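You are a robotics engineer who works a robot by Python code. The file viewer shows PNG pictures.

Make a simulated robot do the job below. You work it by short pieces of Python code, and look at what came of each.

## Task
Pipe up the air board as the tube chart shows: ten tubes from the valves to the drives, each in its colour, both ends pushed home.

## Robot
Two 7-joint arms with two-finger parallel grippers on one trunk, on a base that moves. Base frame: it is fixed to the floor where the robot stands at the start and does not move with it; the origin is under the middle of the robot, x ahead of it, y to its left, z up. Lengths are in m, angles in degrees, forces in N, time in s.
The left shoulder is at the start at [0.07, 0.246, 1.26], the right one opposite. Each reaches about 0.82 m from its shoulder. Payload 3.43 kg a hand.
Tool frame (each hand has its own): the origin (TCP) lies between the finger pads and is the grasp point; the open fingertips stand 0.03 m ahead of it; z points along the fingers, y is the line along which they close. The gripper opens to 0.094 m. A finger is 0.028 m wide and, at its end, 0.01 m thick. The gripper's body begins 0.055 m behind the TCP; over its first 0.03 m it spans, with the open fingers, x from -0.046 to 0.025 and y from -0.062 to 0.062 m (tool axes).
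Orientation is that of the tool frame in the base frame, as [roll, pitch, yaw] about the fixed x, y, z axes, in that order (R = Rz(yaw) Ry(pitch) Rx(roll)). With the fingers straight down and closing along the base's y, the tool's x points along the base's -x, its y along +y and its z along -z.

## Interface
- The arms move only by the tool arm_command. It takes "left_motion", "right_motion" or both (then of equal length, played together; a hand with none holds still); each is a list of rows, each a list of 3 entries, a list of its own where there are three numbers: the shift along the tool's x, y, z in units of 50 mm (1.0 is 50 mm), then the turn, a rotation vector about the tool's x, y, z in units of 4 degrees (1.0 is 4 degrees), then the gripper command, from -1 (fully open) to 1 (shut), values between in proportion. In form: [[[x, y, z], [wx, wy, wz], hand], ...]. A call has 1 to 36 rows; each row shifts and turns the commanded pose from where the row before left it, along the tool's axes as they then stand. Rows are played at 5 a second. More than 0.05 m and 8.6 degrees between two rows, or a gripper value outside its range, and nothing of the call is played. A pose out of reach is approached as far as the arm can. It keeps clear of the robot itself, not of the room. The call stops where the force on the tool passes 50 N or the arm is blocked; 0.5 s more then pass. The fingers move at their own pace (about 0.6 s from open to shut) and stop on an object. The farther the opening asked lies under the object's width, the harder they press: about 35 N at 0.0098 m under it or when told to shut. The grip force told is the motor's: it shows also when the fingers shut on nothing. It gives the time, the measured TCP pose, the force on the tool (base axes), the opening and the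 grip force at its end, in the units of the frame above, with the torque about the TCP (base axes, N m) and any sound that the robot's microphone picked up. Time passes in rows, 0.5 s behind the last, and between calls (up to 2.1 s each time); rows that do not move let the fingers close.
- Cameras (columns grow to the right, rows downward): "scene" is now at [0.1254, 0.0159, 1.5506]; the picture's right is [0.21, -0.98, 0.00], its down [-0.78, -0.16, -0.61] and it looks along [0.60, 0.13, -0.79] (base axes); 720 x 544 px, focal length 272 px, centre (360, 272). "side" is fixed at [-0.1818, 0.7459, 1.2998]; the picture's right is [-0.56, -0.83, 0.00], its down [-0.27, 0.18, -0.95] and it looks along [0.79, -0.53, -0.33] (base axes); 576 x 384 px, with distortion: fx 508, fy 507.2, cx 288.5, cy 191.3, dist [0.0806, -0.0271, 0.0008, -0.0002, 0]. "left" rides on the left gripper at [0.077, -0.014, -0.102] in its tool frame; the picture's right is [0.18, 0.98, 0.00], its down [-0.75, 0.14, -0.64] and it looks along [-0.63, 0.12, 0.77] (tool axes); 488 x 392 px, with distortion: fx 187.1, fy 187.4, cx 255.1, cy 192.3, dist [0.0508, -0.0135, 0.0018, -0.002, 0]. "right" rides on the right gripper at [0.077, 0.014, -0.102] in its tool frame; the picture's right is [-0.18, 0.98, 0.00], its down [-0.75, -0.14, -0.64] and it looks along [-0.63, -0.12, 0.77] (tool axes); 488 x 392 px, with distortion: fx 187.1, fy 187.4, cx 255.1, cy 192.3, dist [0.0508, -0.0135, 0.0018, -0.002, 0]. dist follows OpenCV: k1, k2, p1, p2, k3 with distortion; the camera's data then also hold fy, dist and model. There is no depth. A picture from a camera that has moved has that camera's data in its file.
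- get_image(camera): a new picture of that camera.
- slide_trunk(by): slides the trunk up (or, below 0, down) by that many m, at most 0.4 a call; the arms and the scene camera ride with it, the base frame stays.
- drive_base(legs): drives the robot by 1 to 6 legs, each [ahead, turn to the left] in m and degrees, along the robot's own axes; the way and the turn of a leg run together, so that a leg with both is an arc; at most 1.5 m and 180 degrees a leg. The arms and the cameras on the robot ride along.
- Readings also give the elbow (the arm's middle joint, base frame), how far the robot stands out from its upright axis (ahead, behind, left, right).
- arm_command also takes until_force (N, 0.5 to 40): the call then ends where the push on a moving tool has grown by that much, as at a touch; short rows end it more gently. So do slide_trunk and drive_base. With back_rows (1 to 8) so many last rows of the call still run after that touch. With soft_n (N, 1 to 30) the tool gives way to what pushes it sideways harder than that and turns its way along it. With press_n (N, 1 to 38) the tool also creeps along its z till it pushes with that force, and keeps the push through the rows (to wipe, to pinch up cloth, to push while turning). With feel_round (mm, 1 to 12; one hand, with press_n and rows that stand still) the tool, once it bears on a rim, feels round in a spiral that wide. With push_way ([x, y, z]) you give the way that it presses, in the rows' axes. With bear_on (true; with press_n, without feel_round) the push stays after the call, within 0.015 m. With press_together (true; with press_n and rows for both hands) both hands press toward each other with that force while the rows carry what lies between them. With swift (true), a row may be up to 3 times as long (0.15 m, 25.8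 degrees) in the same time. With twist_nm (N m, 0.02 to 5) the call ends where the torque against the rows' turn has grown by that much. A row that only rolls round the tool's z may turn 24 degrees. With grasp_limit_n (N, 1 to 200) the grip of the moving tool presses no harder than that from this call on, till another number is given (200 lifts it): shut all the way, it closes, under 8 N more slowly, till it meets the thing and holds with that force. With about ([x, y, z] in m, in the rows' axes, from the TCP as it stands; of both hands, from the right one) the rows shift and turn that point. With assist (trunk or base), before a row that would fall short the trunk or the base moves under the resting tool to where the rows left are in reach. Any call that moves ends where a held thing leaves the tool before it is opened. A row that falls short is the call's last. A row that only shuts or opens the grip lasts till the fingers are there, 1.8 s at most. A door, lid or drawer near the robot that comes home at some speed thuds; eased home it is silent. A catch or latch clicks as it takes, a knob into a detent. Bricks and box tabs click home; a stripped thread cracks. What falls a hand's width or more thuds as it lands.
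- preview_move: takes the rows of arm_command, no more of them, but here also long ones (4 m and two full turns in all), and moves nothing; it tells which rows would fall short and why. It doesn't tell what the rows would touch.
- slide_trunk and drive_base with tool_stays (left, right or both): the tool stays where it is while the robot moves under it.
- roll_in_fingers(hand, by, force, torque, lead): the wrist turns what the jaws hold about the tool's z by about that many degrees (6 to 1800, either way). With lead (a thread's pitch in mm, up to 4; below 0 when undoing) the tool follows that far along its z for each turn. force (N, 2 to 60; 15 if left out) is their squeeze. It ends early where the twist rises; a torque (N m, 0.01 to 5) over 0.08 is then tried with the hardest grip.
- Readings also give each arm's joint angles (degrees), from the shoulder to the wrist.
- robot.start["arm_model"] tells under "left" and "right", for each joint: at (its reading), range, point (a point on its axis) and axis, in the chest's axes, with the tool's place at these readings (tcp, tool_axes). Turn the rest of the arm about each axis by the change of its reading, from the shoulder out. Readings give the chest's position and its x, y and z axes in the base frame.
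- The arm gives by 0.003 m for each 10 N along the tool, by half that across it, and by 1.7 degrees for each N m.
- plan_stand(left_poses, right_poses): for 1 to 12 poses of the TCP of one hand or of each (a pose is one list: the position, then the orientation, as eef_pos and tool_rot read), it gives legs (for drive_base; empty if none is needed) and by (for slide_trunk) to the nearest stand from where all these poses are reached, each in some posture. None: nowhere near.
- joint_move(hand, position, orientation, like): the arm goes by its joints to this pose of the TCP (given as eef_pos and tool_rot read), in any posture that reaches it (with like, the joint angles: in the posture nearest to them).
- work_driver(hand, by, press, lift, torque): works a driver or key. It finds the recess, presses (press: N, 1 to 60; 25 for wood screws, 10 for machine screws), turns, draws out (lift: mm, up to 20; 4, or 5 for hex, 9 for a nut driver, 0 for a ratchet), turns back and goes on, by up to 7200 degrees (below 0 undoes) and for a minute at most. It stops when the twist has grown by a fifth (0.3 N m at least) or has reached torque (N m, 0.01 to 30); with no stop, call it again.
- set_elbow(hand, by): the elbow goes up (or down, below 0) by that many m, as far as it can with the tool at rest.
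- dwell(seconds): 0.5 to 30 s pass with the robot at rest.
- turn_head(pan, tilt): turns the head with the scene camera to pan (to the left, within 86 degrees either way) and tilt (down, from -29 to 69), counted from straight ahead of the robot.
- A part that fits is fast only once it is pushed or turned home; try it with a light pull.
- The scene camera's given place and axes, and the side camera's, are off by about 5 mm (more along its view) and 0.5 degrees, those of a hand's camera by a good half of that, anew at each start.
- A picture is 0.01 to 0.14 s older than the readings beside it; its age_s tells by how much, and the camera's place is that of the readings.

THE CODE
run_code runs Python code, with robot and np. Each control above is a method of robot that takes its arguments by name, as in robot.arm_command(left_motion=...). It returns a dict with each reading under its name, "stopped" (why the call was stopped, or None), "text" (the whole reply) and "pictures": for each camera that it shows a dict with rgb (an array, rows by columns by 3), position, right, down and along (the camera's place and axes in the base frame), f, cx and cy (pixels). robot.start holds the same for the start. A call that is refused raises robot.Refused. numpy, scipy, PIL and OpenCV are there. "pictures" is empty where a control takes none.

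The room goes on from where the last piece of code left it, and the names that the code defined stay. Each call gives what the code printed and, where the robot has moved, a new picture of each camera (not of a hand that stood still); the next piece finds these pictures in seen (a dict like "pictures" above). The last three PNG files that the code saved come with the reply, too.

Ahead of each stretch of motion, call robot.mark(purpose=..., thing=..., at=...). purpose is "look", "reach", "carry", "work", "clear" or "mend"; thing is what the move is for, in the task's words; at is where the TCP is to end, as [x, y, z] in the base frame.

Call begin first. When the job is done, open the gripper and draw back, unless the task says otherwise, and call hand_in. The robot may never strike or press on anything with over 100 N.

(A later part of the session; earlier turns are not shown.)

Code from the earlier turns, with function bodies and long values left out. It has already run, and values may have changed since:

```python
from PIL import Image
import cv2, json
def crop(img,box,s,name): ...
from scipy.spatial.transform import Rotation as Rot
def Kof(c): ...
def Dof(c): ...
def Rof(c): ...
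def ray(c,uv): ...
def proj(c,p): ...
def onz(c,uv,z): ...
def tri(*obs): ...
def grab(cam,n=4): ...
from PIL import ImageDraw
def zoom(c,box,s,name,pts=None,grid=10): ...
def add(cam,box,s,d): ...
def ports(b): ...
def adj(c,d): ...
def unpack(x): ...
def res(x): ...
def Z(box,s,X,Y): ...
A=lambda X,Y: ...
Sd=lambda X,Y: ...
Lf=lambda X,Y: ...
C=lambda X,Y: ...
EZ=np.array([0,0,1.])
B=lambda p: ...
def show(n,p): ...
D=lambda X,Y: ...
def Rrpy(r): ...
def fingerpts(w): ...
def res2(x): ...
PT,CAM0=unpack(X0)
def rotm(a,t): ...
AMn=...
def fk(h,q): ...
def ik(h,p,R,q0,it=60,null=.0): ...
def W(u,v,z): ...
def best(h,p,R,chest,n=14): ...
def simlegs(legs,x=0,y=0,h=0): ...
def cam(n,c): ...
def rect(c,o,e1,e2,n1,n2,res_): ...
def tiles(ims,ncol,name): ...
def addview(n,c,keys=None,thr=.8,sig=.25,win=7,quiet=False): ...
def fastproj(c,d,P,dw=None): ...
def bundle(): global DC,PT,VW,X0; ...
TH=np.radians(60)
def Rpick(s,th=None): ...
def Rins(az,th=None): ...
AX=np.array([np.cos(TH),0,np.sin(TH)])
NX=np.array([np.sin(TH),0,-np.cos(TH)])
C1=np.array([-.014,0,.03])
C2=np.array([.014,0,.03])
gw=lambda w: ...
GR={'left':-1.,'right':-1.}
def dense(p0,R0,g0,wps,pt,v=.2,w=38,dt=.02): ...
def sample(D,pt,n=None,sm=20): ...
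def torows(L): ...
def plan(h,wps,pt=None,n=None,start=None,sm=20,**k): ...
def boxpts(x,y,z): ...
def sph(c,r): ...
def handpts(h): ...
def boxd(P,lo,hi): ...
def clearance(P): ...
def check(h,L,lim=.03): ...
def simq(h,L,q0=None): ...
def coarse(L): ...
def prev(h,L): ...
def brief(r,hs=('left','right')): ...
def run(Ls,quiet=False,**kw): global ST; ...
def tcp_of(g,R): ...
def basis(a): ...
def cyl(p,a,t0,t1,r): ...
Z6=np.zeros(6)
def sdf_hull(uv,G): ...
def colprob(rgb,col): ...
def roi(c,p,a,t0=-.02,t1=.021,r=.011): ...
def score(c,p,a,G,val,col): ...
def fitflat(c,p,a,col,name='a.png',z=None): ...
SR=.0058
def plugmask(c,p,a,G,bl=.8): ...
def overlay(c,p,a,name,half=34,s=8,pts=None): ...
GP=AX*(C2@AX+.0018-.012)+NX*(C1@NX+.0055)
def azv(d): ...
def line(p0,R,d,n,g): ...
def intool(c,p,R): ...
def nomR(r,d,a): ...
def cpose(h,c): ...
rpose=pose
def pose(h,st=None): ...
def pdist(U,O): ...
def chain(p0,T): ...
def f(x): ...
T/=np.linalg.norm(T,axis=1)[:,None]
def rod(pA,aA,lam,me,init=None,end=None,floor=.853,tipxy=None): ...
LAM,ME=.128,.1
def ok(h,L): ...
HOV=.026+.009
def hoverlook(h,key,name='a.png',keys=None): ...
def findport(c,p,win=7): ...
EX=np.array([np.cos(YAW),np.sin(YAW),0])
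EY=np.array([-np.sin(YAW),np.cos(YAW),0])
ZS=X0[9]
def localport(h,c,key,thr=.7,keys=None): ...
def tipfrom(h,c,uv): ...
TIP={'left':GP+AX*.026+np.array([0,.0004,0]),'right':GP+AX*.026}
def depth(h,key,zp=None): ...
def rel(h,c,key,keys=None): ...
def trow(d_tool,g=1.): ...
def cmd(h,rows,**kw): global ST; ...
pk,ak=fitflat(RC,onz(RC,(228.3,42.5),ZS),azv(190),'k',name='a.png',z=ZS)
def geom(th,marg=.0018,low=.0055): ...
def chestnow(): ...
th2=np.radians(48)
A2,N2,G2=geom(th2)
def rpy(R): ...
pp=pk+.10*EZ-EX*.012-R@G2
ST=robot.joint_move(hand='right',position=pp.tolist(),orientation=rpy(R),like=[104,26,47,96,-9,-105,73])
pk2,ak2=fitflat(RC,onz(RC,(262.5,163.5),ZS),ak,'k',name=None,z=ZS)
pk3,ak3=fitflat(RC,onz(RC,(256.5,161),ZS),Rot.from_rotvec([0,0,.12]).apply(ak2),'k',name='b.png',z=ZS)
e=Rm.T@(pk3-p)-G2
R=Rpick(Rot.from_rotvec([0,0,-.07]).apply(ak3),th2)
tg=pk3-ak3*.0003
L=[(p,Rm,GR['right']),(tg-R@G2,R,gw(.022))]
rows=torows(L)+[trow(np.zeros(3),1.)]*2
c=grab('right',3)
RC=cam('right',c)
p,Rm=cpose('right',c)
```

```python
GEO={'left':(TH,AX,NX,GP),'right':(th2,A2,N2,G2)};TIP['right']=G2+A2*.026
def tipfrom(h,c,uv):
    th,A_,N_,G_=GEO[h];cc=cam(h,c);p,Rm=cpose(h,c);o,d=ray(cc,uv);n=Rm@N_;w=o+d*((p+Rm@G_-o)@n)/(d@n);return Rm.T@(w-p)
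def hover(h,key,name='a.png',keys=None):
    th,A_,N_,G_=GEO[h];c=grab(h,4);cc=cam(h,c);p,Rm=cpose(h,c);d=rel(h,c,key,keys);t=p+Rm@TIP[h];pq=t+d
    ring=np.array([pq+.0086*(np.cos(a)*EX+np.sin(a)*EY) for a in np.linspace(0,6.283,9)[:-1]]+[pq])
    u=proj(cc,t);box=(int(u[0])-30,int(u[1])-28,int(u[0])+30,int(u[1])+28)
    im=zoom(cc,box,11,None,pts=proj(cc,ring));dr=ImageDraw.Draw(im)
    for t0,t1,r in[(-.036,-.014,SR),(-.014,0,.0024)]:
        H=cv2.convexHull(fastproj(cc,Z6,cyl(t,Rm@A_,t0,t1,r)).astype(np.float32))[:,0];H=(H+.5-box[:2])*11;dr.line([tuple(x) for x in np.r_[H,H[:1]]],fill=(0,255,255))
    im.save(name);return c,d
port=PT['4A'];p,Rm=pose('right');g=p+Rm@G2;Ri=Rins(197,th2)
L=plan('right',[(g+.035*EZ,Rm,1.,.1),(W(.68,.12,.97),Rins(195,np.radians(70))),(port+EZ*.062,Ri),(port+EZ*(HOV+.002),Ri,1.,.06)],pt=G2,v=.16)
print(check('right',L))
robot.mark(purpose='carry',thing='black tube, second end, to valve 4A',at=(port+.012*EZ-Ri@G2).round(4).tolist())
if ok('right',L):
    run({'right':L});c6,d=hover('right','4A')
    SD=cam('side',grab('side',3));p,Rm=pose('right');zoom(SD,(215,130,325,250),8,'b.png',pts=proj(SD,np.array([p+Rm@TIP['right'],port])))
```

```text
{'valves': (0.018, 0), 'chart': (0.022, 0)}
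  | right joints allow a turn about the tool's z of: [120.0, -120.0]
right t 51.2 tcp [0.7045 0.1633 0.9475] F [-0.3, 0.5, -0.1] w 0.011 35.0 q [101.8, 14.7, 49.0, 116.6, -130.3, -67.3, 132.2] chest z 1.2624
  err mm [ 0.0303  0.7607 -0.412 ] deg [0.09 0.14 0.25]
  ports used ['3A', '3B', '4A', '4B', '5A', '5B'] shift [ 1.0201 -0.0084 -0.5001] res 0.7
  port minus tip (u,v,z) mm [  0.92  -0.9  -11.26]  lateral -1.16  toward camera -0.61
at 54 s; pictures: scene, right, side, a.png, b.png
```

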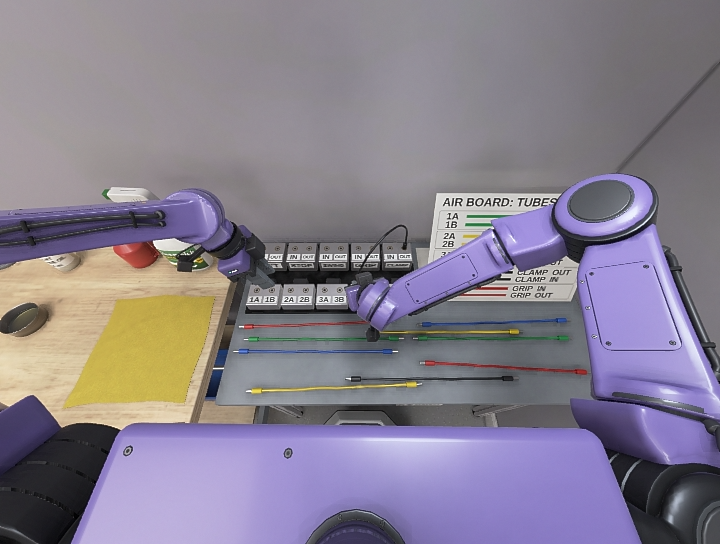

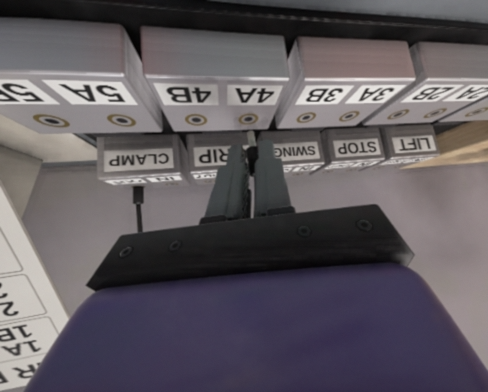

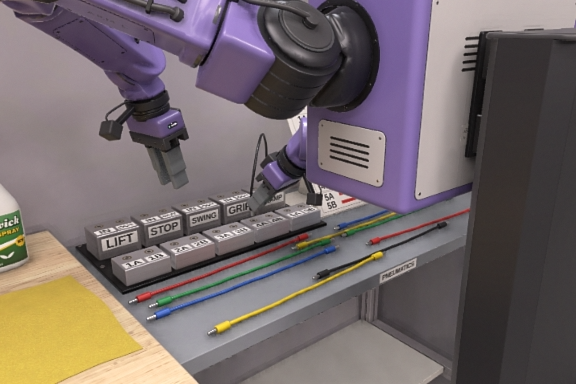

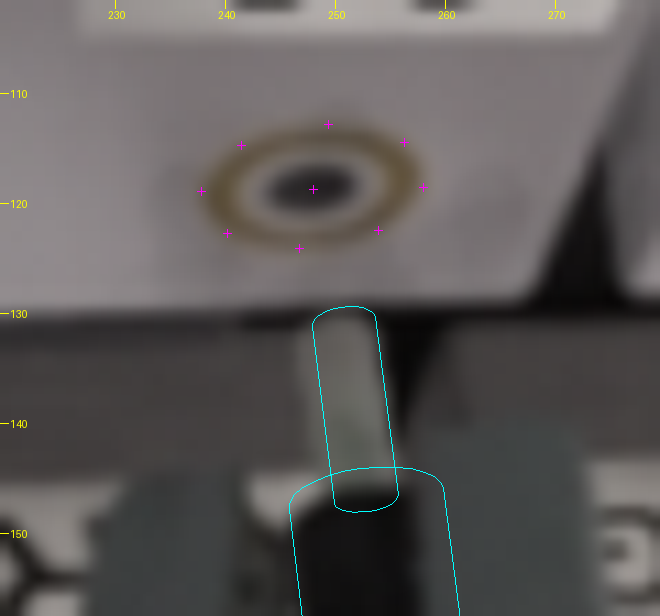

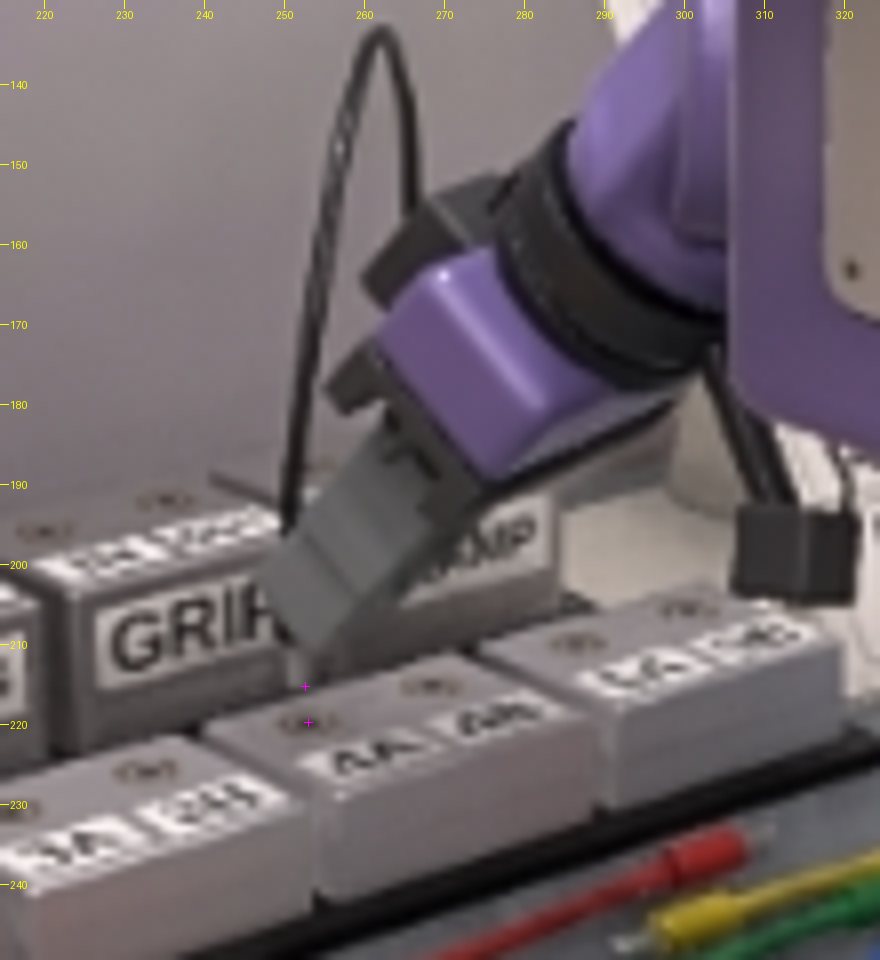

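```python
TIP['right']=G2+A2*.025+N2*.0004+np.array([0,-.0006,0])
d=rel('right',c6,'4A');p,Rm=cpose('right',c6)
robot.mark(purpose='work',thing='black tube into valve 4A',at=(p+d-.014*EZ).round(4).tolist())
dt=Rm.T@(d+.002*EZ)
ST=robot.arm_command(right_motion=[trow(dt*.6),trow(dt*.4)])
cmd('right',[trow(np.zeros(3))]*5,press_n=20,push_way=A2.tolist(),feel_round=3)
c7,d=hover('right','4A')
```

```text
ports used ['3A', '3B', '4A', '4B', '5A', '5B'] shift [ 1.0201 -0.0084 -0.5001] res 0.7
  port minus tip (u,v,z) mm [  1.12  -0.21 -12.26]  lateral -0.56  toward camera -1.01
  | right joints allow a turn about the tool's z of: [110.0, -110.0]
  | the right tool went since the first touch: [-0.0009, 0.002, -0.0022]
right t 72.4 tcp [0.7036 0.1648 0.9359] F [-1.1, -5.8, 9.3] w 0.011 35.0 q [99.5, 12.6, 48.7, 114.4, -130.8, -69.7, 135.2] chest z 1.2632
  ports used ['3A', '3B', '4B', '5A', '5B'] shift [ 1.6267  0.8554 -0.1972] res 0.5
  port minus tip (u,v,z) mm [ 0.55 -1.7  -0.17]  lateral -1.78  toward camera -0.08
at 72 s; pictures: scene, right, side, a.png
```

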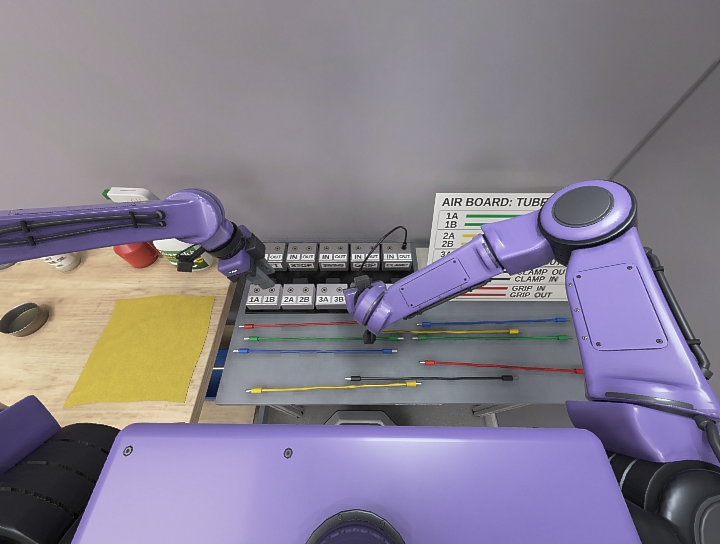

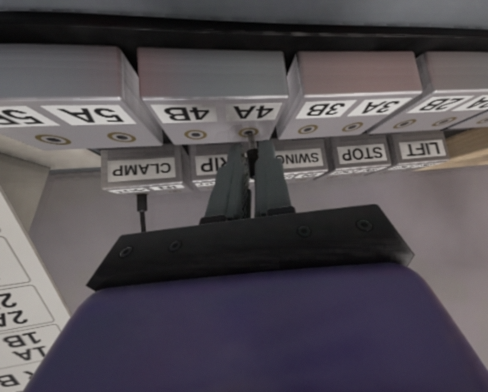

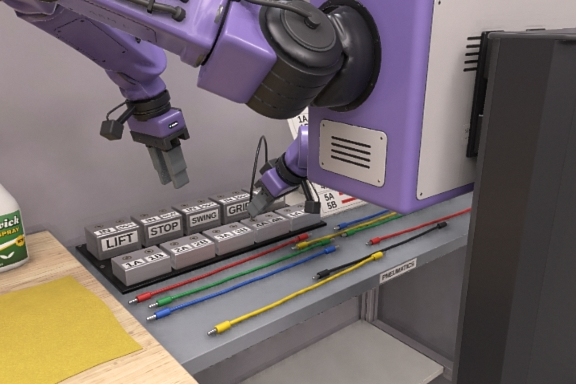

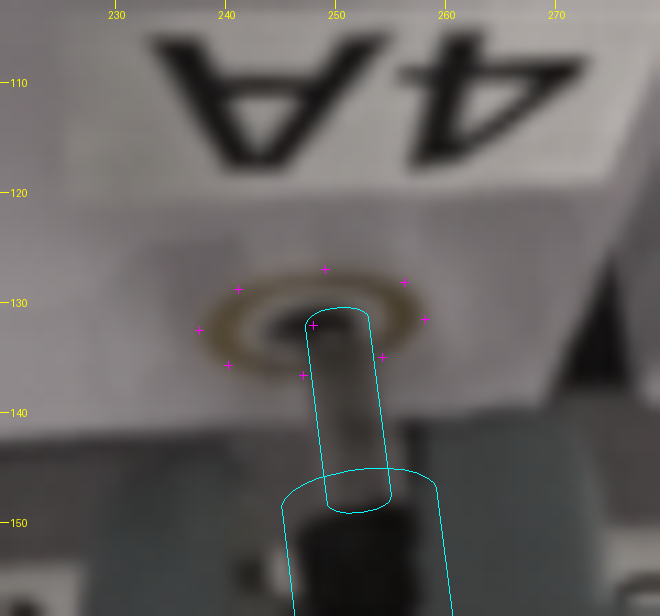

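```python
SD=cam('side',grab('side',6));p,Rm=pose('right')
def enh(im,lo=1,hi=99.5):
    a=np.array(im).astype(float);l,h=np.percentile(a,lo),np.percentile(a,hi);return Image.fromarray((np.clip((a-l)/(h-l),0,1)**.8*255).astype(np.uint8))
enh(zoom(SD,(235,190,275,230),20,None,pts=proj(SD,np.array([p+Rm@TIP['right'],port])))).save('a.png')
tiles([np.array(enh(zoom(c_,(232,118,272,178),14,None))) for c_ in(c6,c7)],2,'b.png')
LC=cam('left',grab('left',4));u=proj(LC,port);print(u);enh(zoom(LC,(int(u[0])-40,int(u[1])-40,int(u[0])+40,int(u[1])+40),9,None,pts=u)).save('c.png')
```

```text
[245.4402 182.7903]
at 72 s; pictures: a.png, b.png, c.png
```

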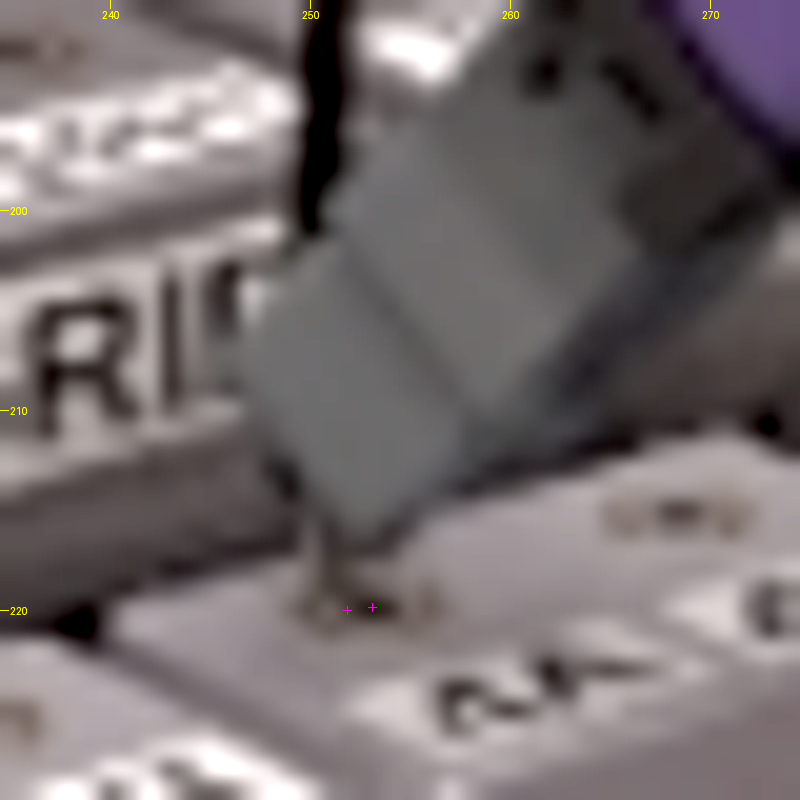

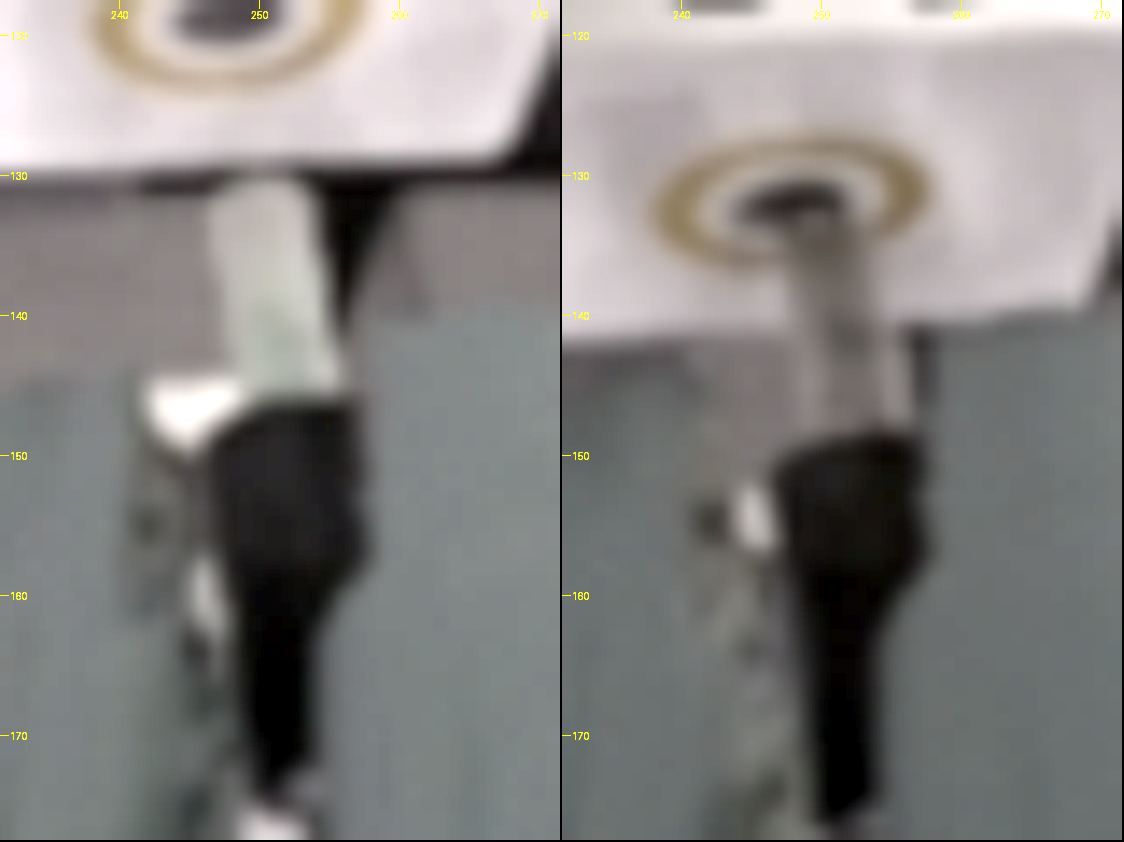

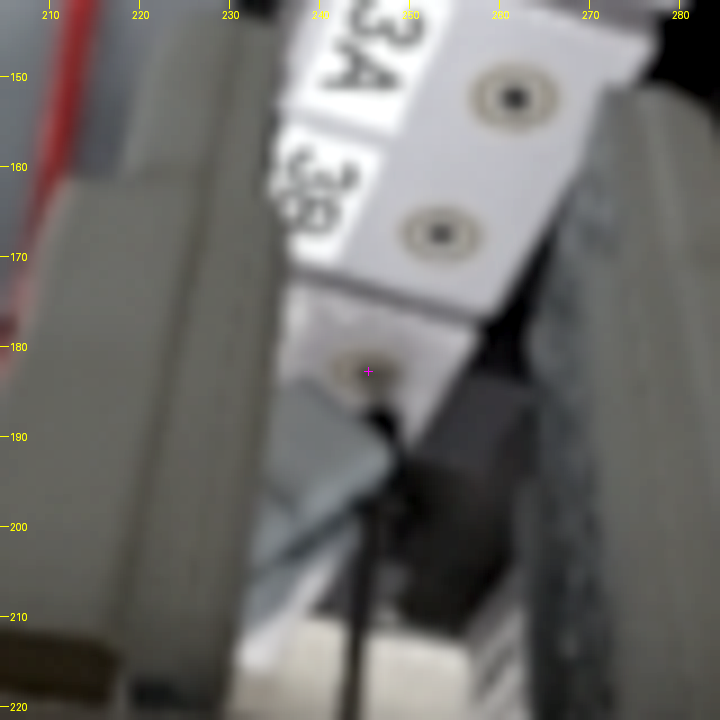

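```python
TIP['right']=G2+A2*.0243+N2*(-.0026)+np.array([0,-.0005,0])
d=rel('right',c7,'4A');p,Rm=cpose('right',c7)
robot.mark(purpose='mend',thing='black tube, centre over valve 4A',at=(p+d+.002*EZ).round(4).tolist())
dt=Rm.T@(d*[1,1,0]+np.array([-1.1,-5.8,0])*.00025)
cmd('right',[trow(-A2*.006),trow(dt)])
c8,d=hover('right','4A')
SD=cam('side',grab('side',6));p,Rm=cpose('right',c8)
enh(zoom(SD,(235,190,275,230),16,None,pts=proj(SD,np.array([port-d,port])))).save('b.png')
```

```text
ports used ['3A', '3B', '4B', '5A', '5B'] shift [ 1.6267  0.8554 -0.1972] res 0.5
  port minus tip (u,v,z) mm [-2.3  -2.6  -0.91]  lateral -1.88  toward camera 2.91
  | right joints allow a turn about the tool's z of: [110.0, -120.0]
right t 73.3 tcp [0.7016 0.1631 0.9393] F [0.2, -0.5, -0.5] w 0.011 34.9 q [100.1, 13.1, 48.9, 115.5, -129.5, -70.5, 135.9] chest z 1.2623
  ports used ['3A', '3B', '4B', '5A', '5B'] shift [ 1.982   1.0945 -0.2651] res 0.8
  port minus tip (u,v,z) mm [ 0.02  0.38 -3.48]  lateral 0.36  toward camera -0.11
at 73 s; pictures: scene, side, a.png, b.png
```

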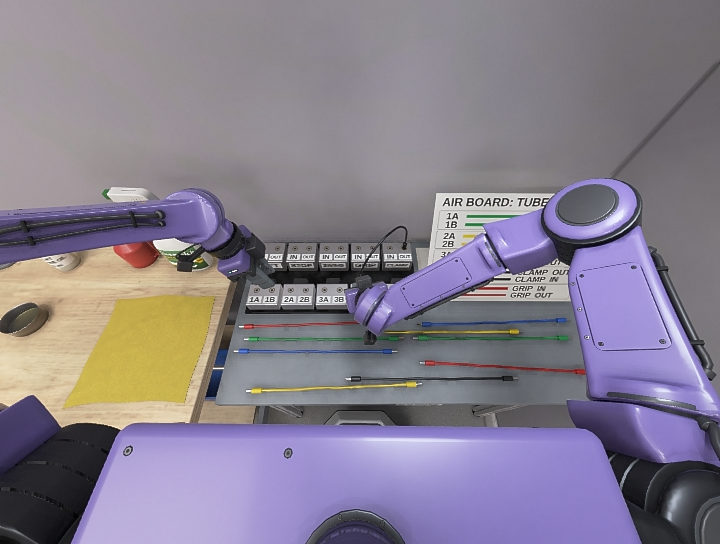

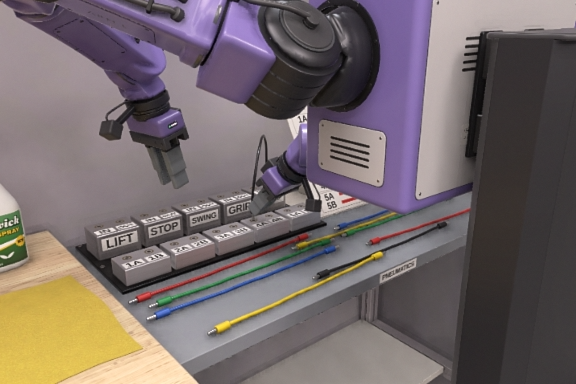

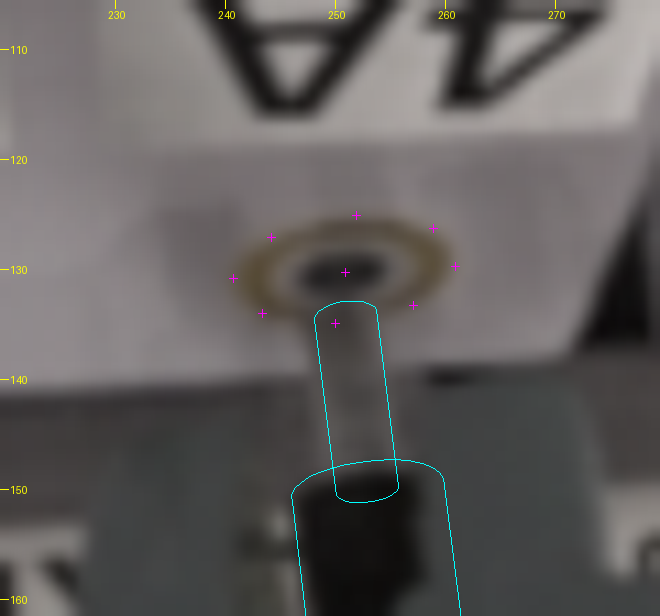

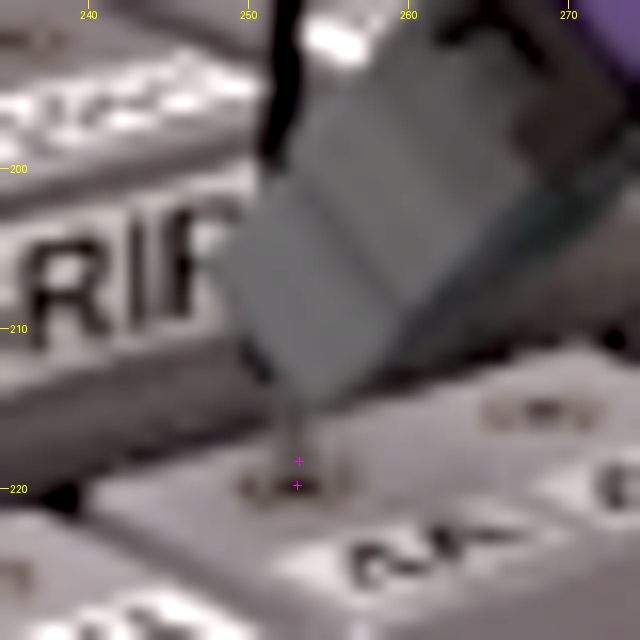

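```python
robot.mark(purpose='work',thing='black tube into valve 4A',at=(p+d-.014*EZ).round(4).tolist())
cmd('right',[trow(A2*.0015+np.array([0,.0002,0]))]+[trow(A2*.0015)]*7,until_force=5)
c8,d=hover('right','4A')
```

```text
| right joints allow a turn about the tool's z of: [110.0, -110.0]
right t 75.2 tcp [0.6996 0.1632 0.9266] F [-1.1, -1.3, 3.0] w 0.011 34.8 q [98.5, 12.5, 48.2, 114.4, -131.1, -70.6, 136.8] chest z 1.2623
  ports used ['3B', '4B', '5A', '5B'] shift [ 0.5236 -0.1331 -0.4625] res 0.3
  port minus tip (u,v,z) mm [ 1.45 -0.08  7.55]  lateral -0.45  toward camera -1.38
at 75 s; pictures: scene, right, side, a.png
```

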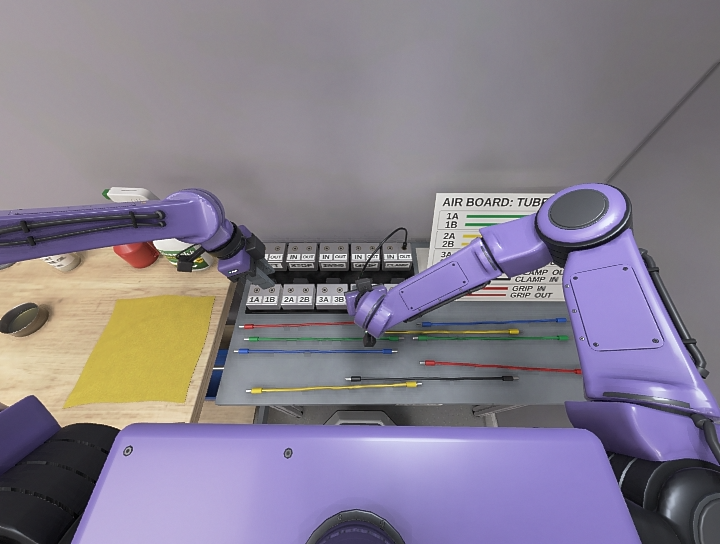

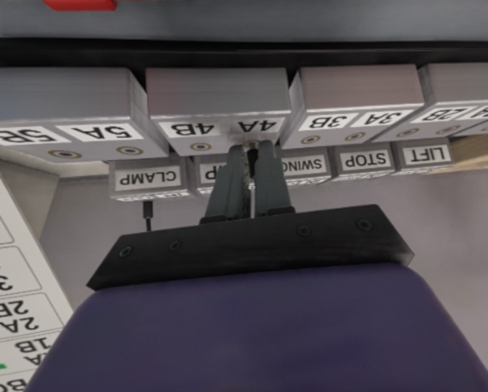

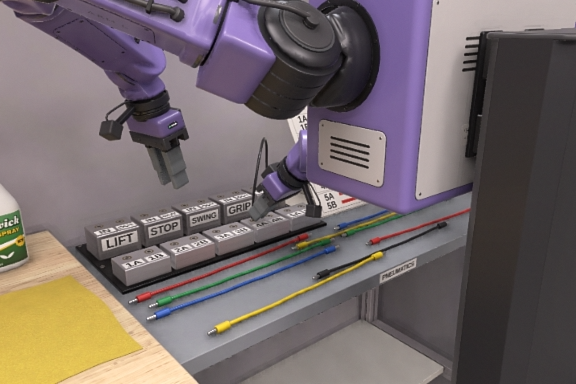

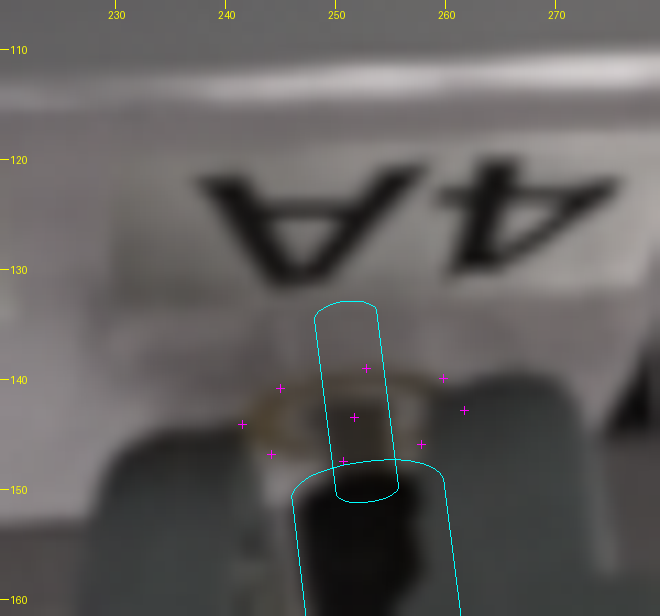

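```python
cmd('right',[trow(np.zeros(3))]*6,press_n=18,push_way=A2.tolist())
c8,d=hover('right','4A')
```

```text
| right joints allow a turn about the tool's z of: [110.0, -110.0]
  | heard: snap
right t 76.6 tcp [0.7003 0.1636 0.9224] F [-1.0, -2.5, 14.5] w 0.011 34.7 q [97.4, 12.1, 47.8, 113.5, -132.5, -70.7, 137.6] chest z 1.2614
  ports used ['4B', '5A'] shift [ 1.0273  1.9432 -0.3681] res 0.5
  port minus tip (u,v,z) mm [ 0.62  0.08 13.61]  lateral -0.09  toward camera -0.62
at 77 s; pictures: scene, right, side, a.png
```

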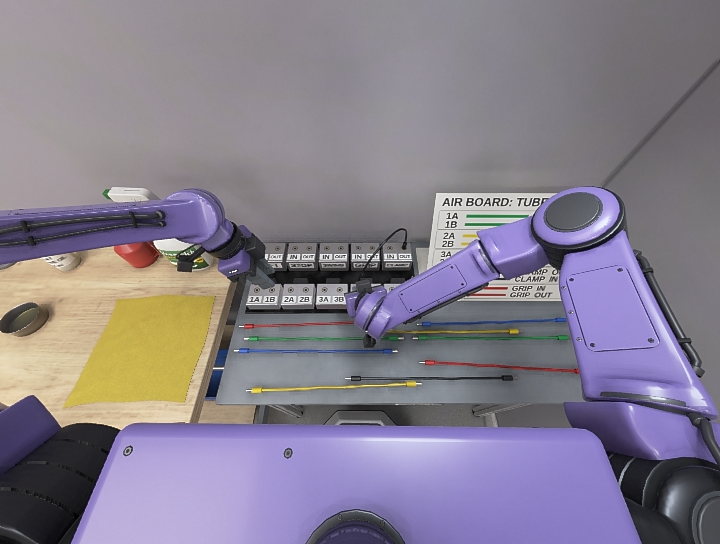

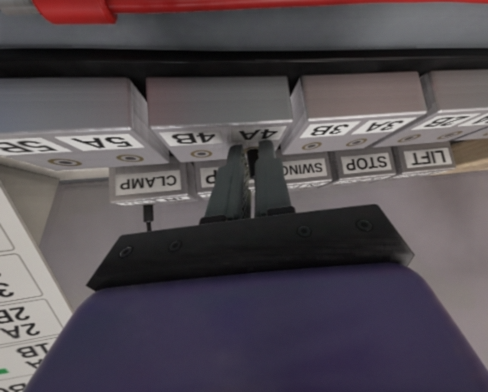

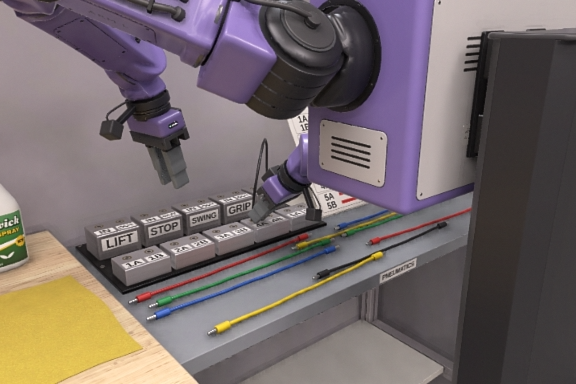

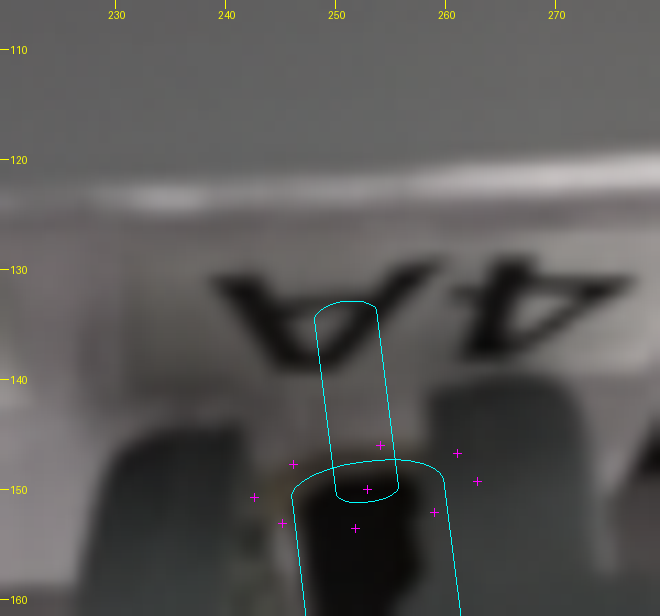

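```python
def release(h,wps,unload=.0075,w=.024,**k):
    th,A_,N_,G_=GEO[h];p,Rm=pose(h);pc=p+Rm@A_*unload
    L=[(pc,Rm,1.),(p,Rm,1.),(p,Rm,gw(w))];g0=GR[h];GR[h]=gw(w)
    L+=plan(h,[(p+Rm@G_-Rm[:,2]*.035,Rm,None,.1)]+wps,pt=G_,start=(p,Rm),**k)[1:];GR[h]=g0
    return L
L=release('right',[]);robot.mark(purpose='clear',thing='black tube in valve 4A',at=L[-1][0].round(3).tolist())
rows=torows(L);rows[1][:2]=[[0,0,0],[0,0,0]];cmd('right',rows)
c=grab('right',4);cc=cam('right',c);d=localport('right',c,'4A',keys=['3A','3B','4B','5A','5B'])
overlay(cc,d+.012*EZ,-EZ,'a.png',half=26,s=12)
def margin(h,p,R,seed):
    c_,Rc=chestnow();bm=(-99,None)
    for j1,j2,j3 in[(0,0,0),(-20,10,20),(-40,20,40),(20,-10,-15)]:
        q,e=ik(h,Rc.T@(p-c_),Rc.T@R,np.array(seed)+[j1,j2,j3,0,0,0,0],null=.3)
        if e<1e-3:
            m=np.min(np.minimum(q-AMn[h]['rng'][:,0],AMn[h]['rng'][:,1]-q))
            if m>bm[0]:bm=(round(m),q.round())
    return bm
for h,s,seed,vs in[('left',EY,[100,0,25,115,-52,-90,45],[.0,.1,.15,.2,.25,.3,.35,.4]),('right',-EY,[95,10,25,110,-60,-100,50],[.1,.05,0,-.05,-.1,-.2])]:
    for u in(.5,.57,.64): print(h,u,[(v,margin(h,W(u,v,ZS)-Rpick(s)@GP,Rpick(s),seed)[0]) for v in vs])
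for ph in(30,45,60,75,90):
    a_=EY*np.cos(np.radians(ph))-EZ*np.sin(np.radians(ph))
    C_,T_=rod(W(.55,.3,1.3),a_,LAM,ME,T);print(ph,'drop',(1.3-C_[-1,2]).round(3),'reach',(.3-C_[-1]@EY).round(3),end=' | ')
    for zz in(.88,.92,.98):
        C_,T_=rod(W(.55,.3,zz),a_,LAM,ME,T);print(zz,(.3-C_[-1]@EY).round(3),'z@.19',np.interp(.19,((C_-C_[-1])@EY)[::-1],C_[::-1,2]).round(3),end='; ')
    print()
```

```text
| right joints allow a turn about the tool's z of: [110.0, -120.0]
right t 78.4 tcp [0.6778 0.1576 0.9483] F [-0.4, -0.2, -0.3] w 0.0241 0.0 q [101.6, 14.4, 49.1, 121.1, -128.6, -74.5, 139.2] chest z 1.2625
  ports used ['3A', '3B', '4B', '5A', '5B'] shift [1.787  0.5642 0.0731] res 0.4
left 0.5 [(0.0, -99), (0.1, -99), (0.15, -99), (0.2, -99), (0.25, 4), (0.3, 11), (0.35, 17), (0.4, 23)]
left 0.57 [(0.0, -99), (0.1, -99), (0.15, -99), (0.2, 0), (0.25, 5), (0.3, 12), (0.35, 19), (0.4, 26)]
left 0.64 [(0.0, -99), (0.1, -99), (0.15, -99), (0.2, -99), (0.25, 5), (0.3, 12), (0.35, 20), (0.4, 27)]
right 0.5 [(0.1, 2), (0.05, 9), (0, 15), (-0.05, 22), (-0.1, 28), (-0.2, 21)]
right 0.57 [(0.1, 3), (0.05, 10), (0, 17), (-0.05, 24), (-0.1, 32), (-0.2, 30)]
right 0.64 [(0.1, 2), (0.05, 10), (0, 17), (-0.05, 25), (-0.1, 33), (-0.2, 43)]
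30 drop 0.303 reach 0.156 | 0.88 0.387 z@.19 0.869; 0.92 0.377 z@.19 0.888; 0.98 0.357 z@.19 0.939; 
45 drop 0.282 reach 0.166 | 0.88 0.379 z@.19 0.88; 0.92 0.369 z@.19 0.908; 0.98 0.346 z@.19 0.965; 
60 drop 0.261 reach 0.173 | 0.88 0.367 z@.19 0.897; 0.92 0.357 z@.19 0.93; 0.98 0.328 z@.19 0.992; 
75 drop 0.238 reach 0.178 | 0.88 0.352 z@.19 0.917; 0.92 0.338 z@.19 0.953; 0.98 0.305 z@.19 1.017; 
90 drop 0.216 reach 0.18 | 0.88 0.33 z@.19 0.937; 0.92 0.315 z@.19 0.974; 0.98 0.278 z@.19 1.037;
at 78 s; pictures: scene, right, side, a.png
```

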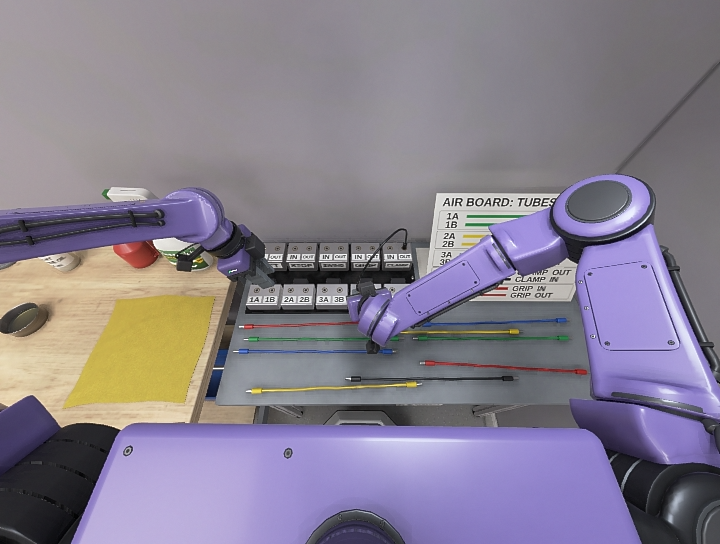

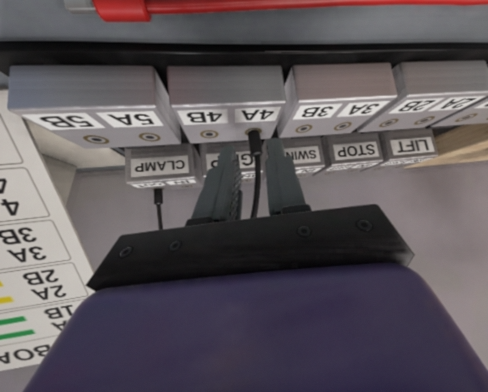

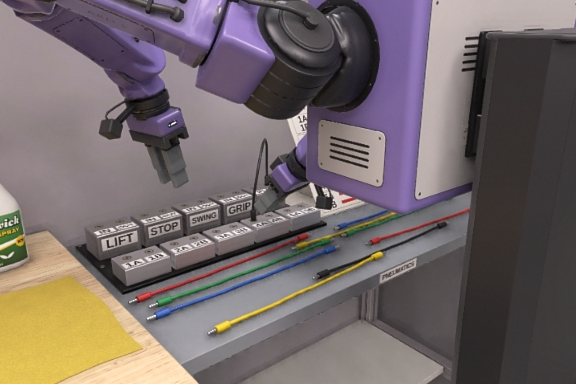

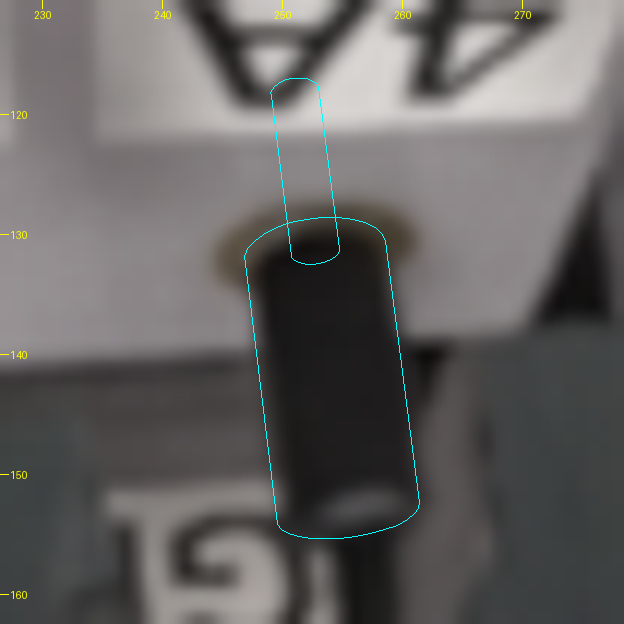

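```python
SR=.0056;SB=-.0095
GP=AX*(C2@AX+.0022-.012)+NX*(C1@NX+.0056)
GEO={h:(TH,AX,NX,GP) for h in('left','right')}
TOFF={'left':np.array([0,.0005,0])-NX*.0004,'right':np.array([0,-.00055,0])}
def goto(h,wps,lim=.012,**k):
    L=plan(h,wps,**k);cl={a:b for a,b in check(h,L).items() if b[0]<lim}
    if cl: print('CLOSE',cl);return None
    if not ok(h,L): return None
    run({h:L});return L
R=Rpick(-EY);pe=PT['k2R']
wps=[(W(.62,.02,.965),Rins(225,np.radians(90))),(pe+.06*EZ,Rpick(-EY,np.radians(50))),(pe+.022*EZ,R,gw(.026),.1)]
L=plan('right',wps);print(check('right',L),prev('right',L),len(L));print(simq('right',L)[::3].round())
```

```text
{} every row is in reach 21
[[  97.   18.   53.  121. -129.  -78.  136.    0.]
 [ 100.   31.   56.  127. -117.  -70.  109.    0.]
 [ 111.   41.   52.  130.  -87.  -66.   71.    0.]
 [ 115.   45.   49.  130.  -67.  -80.   50.    0.]
 [ 118.   42.   40.  134.  -66.  -92.   45.    0.]
 [ 118.   35.   27.  138.  -72.  -99.   44.    0.]
 [ 107.   18.   19.  133.  -73. -100.   51.    0.]]
at 78 s; pictures: scene, side
```

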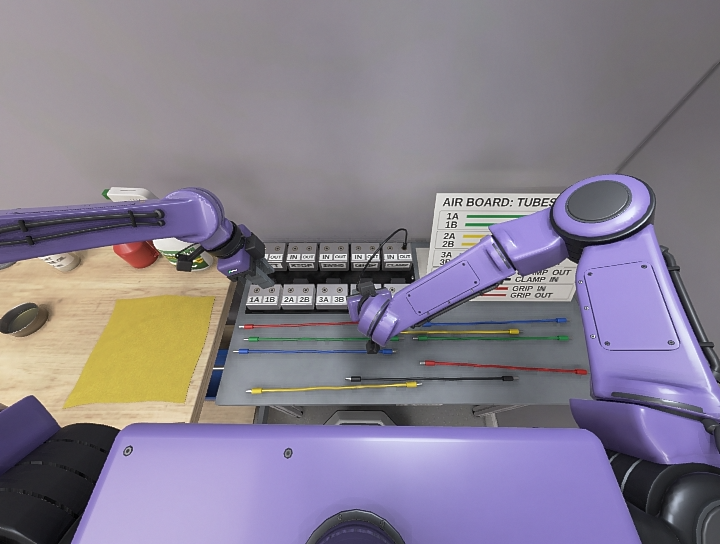

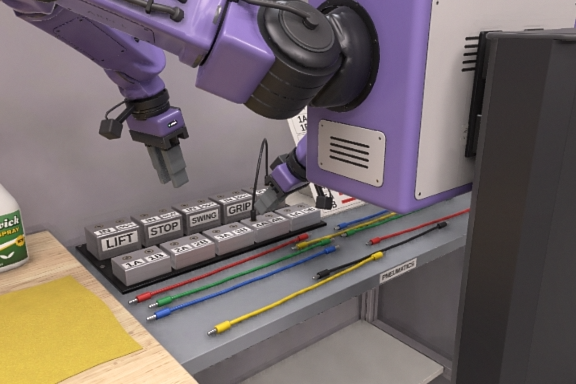

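```python
wps[-1]=(pe+.022*EZ,R,gw(.020),.1)
robot.mark(purpose='reach',thing='second black tube, right end',at=tcp_of(pe,R))
L=plan('right',wps);run({'right':L})
def look_end(h,p0,a0,col,name='a.png'):
    c=grab(h,3);cc=cam(h,c);p,Rm=cpose(h,c);q,a=fitflat(cc,p0,a0,col,name=None,z=.856)
    e=Rm.T@(q-p)-GP;print('  along',round(e@AX*1e3,1),'lat',round(e[1]*1e3,1),'n',round(e@NX*1e3,1),'yaw',round(np.degrees(np.arcsin(a@Rm[:,1])),1))
    if name: overlay(cc,q,a,name,half=40,s=7)
    return q,a,(p,Rm)
q,a,st=look_end('right',pe,-EY,'k')
```

```text
| right joints allow a turn about the tool's z of: [130.0, -250.0]
right t 83.2 tcp [ 0.4988 -0.1719  0.8985] F [-0.6, 0.4, 0.0] w 0.0203 0.0 q [104.1, 1.1, 14.1, 126.7, -68.8, -88.9, 49.5] chest z 1.2625
  err mm [-0.0421 -1.4803 -2.4039] deg [-0.05  0.1   0.05]
fit [ 0.5027 -0.1933  0.856 ] az -95.4 misfit 0.534
  along -2.5 lat -3.4 n -20.1 yaw 5.4
at 83 s; pictures: scene, right, side, a.png
```

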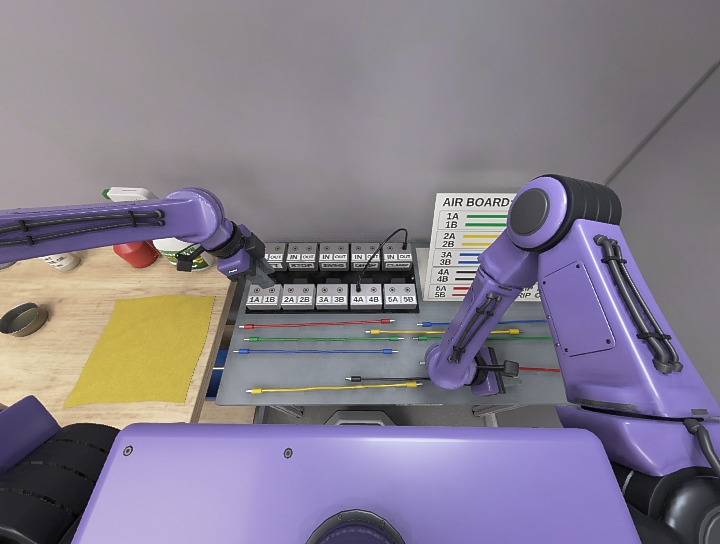

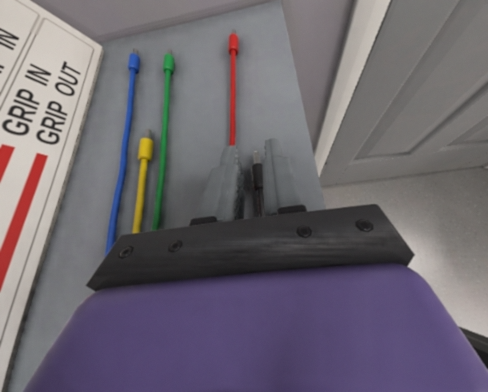

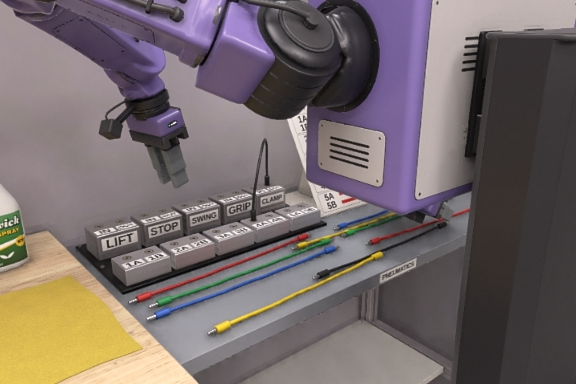

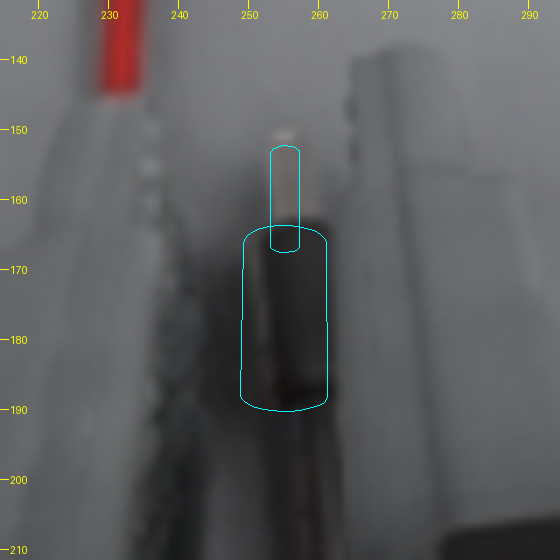

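```python
c=grab('right',6);cc=cam('right',c);p,Rm=cpose('right',c)
m=rect(cc,pe*[1,1,0]+.856*EZ,-EY,-EX,701,301,.0001).copy();m=np.array(enh(Image.fromarray(m)));m[150,::10]=(255,0,255);m[::10,350]=(255,0,255);m[145:156,::50]=(255,0,255);m[::50,345:356]=(255,0,255)
Image.fromarray(m).resize((1402,602)).save('a.png');print(B(pe))
```

```text
[ 0.4994 -0.1943  0.8565]
at 83 s; pictures: a.png
```

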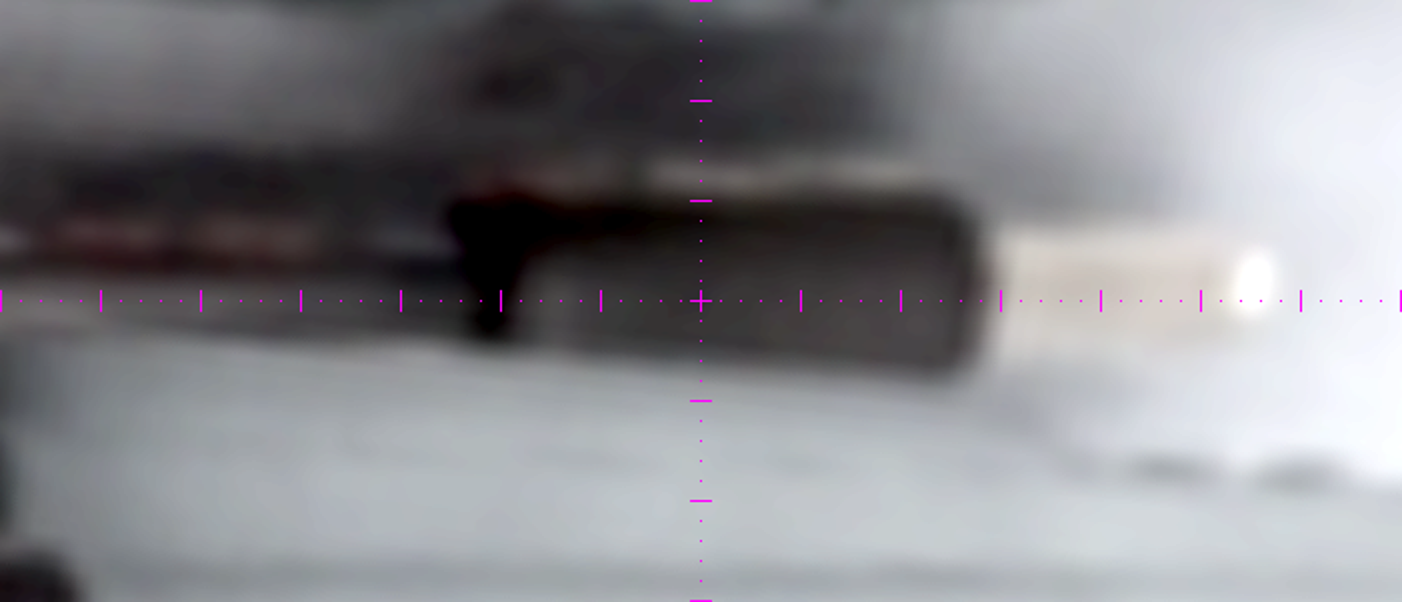

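```python
def touchdown(h,q,a,st,w=None):
    R=Rpick(a);g=GR[h] if w is None else gw(w);G_=GP+TOFF[h]*[0,1,0]
    L=plan(h,[(q+.0035*EZ,R,g,.03)],pt=G_,start=st,sm=6);L+=line(L[-1][0],R,-.0075*EZ,8,g)[1:]
    run({h:L},until_force=2.5,quiet=True);p,Rm=pose(h)
    print('  touched' if ST['stopped'] else '  NO TOUCH','corner z',round((p+Rm@C1)[2],4),round((rpose(h,ST)[0]+Rm@C1)[2],4),'F',ST[h+'_force'])
def toolrect(h,c,name=None,tag=None):
    cc=cam(h,c);p,Rm=cpose(h,c)
    m=rect(cc,p+Rm@(GP+TOFF[h]),Rm@AX,-Rm[:,1],601,261,.0001).copy();m=np.array(enh(Image.fromarray(m)));m[130,::10]=(255,0,255);m[125:136,::50]=(255,0,255);m[::10,300]=(255,0,255);m[::50,296:305]=(255,0,255)
    m[100:161:3,447]=(0,255,255)
    if name: Image.fromarray(m).save(name)
    return m
touchdown('right',pe*[1,1,0]+.856*EZ+EX*.0009,-EY,(p,Rm))
m1=toolrect('right',grab('right',4),'a.png')
```

```text
touched corner z 0.8508 0.8501 F [-1.0, 0.4, 0.2]
at 86 s; pictures: scene, right, side, a.png
```

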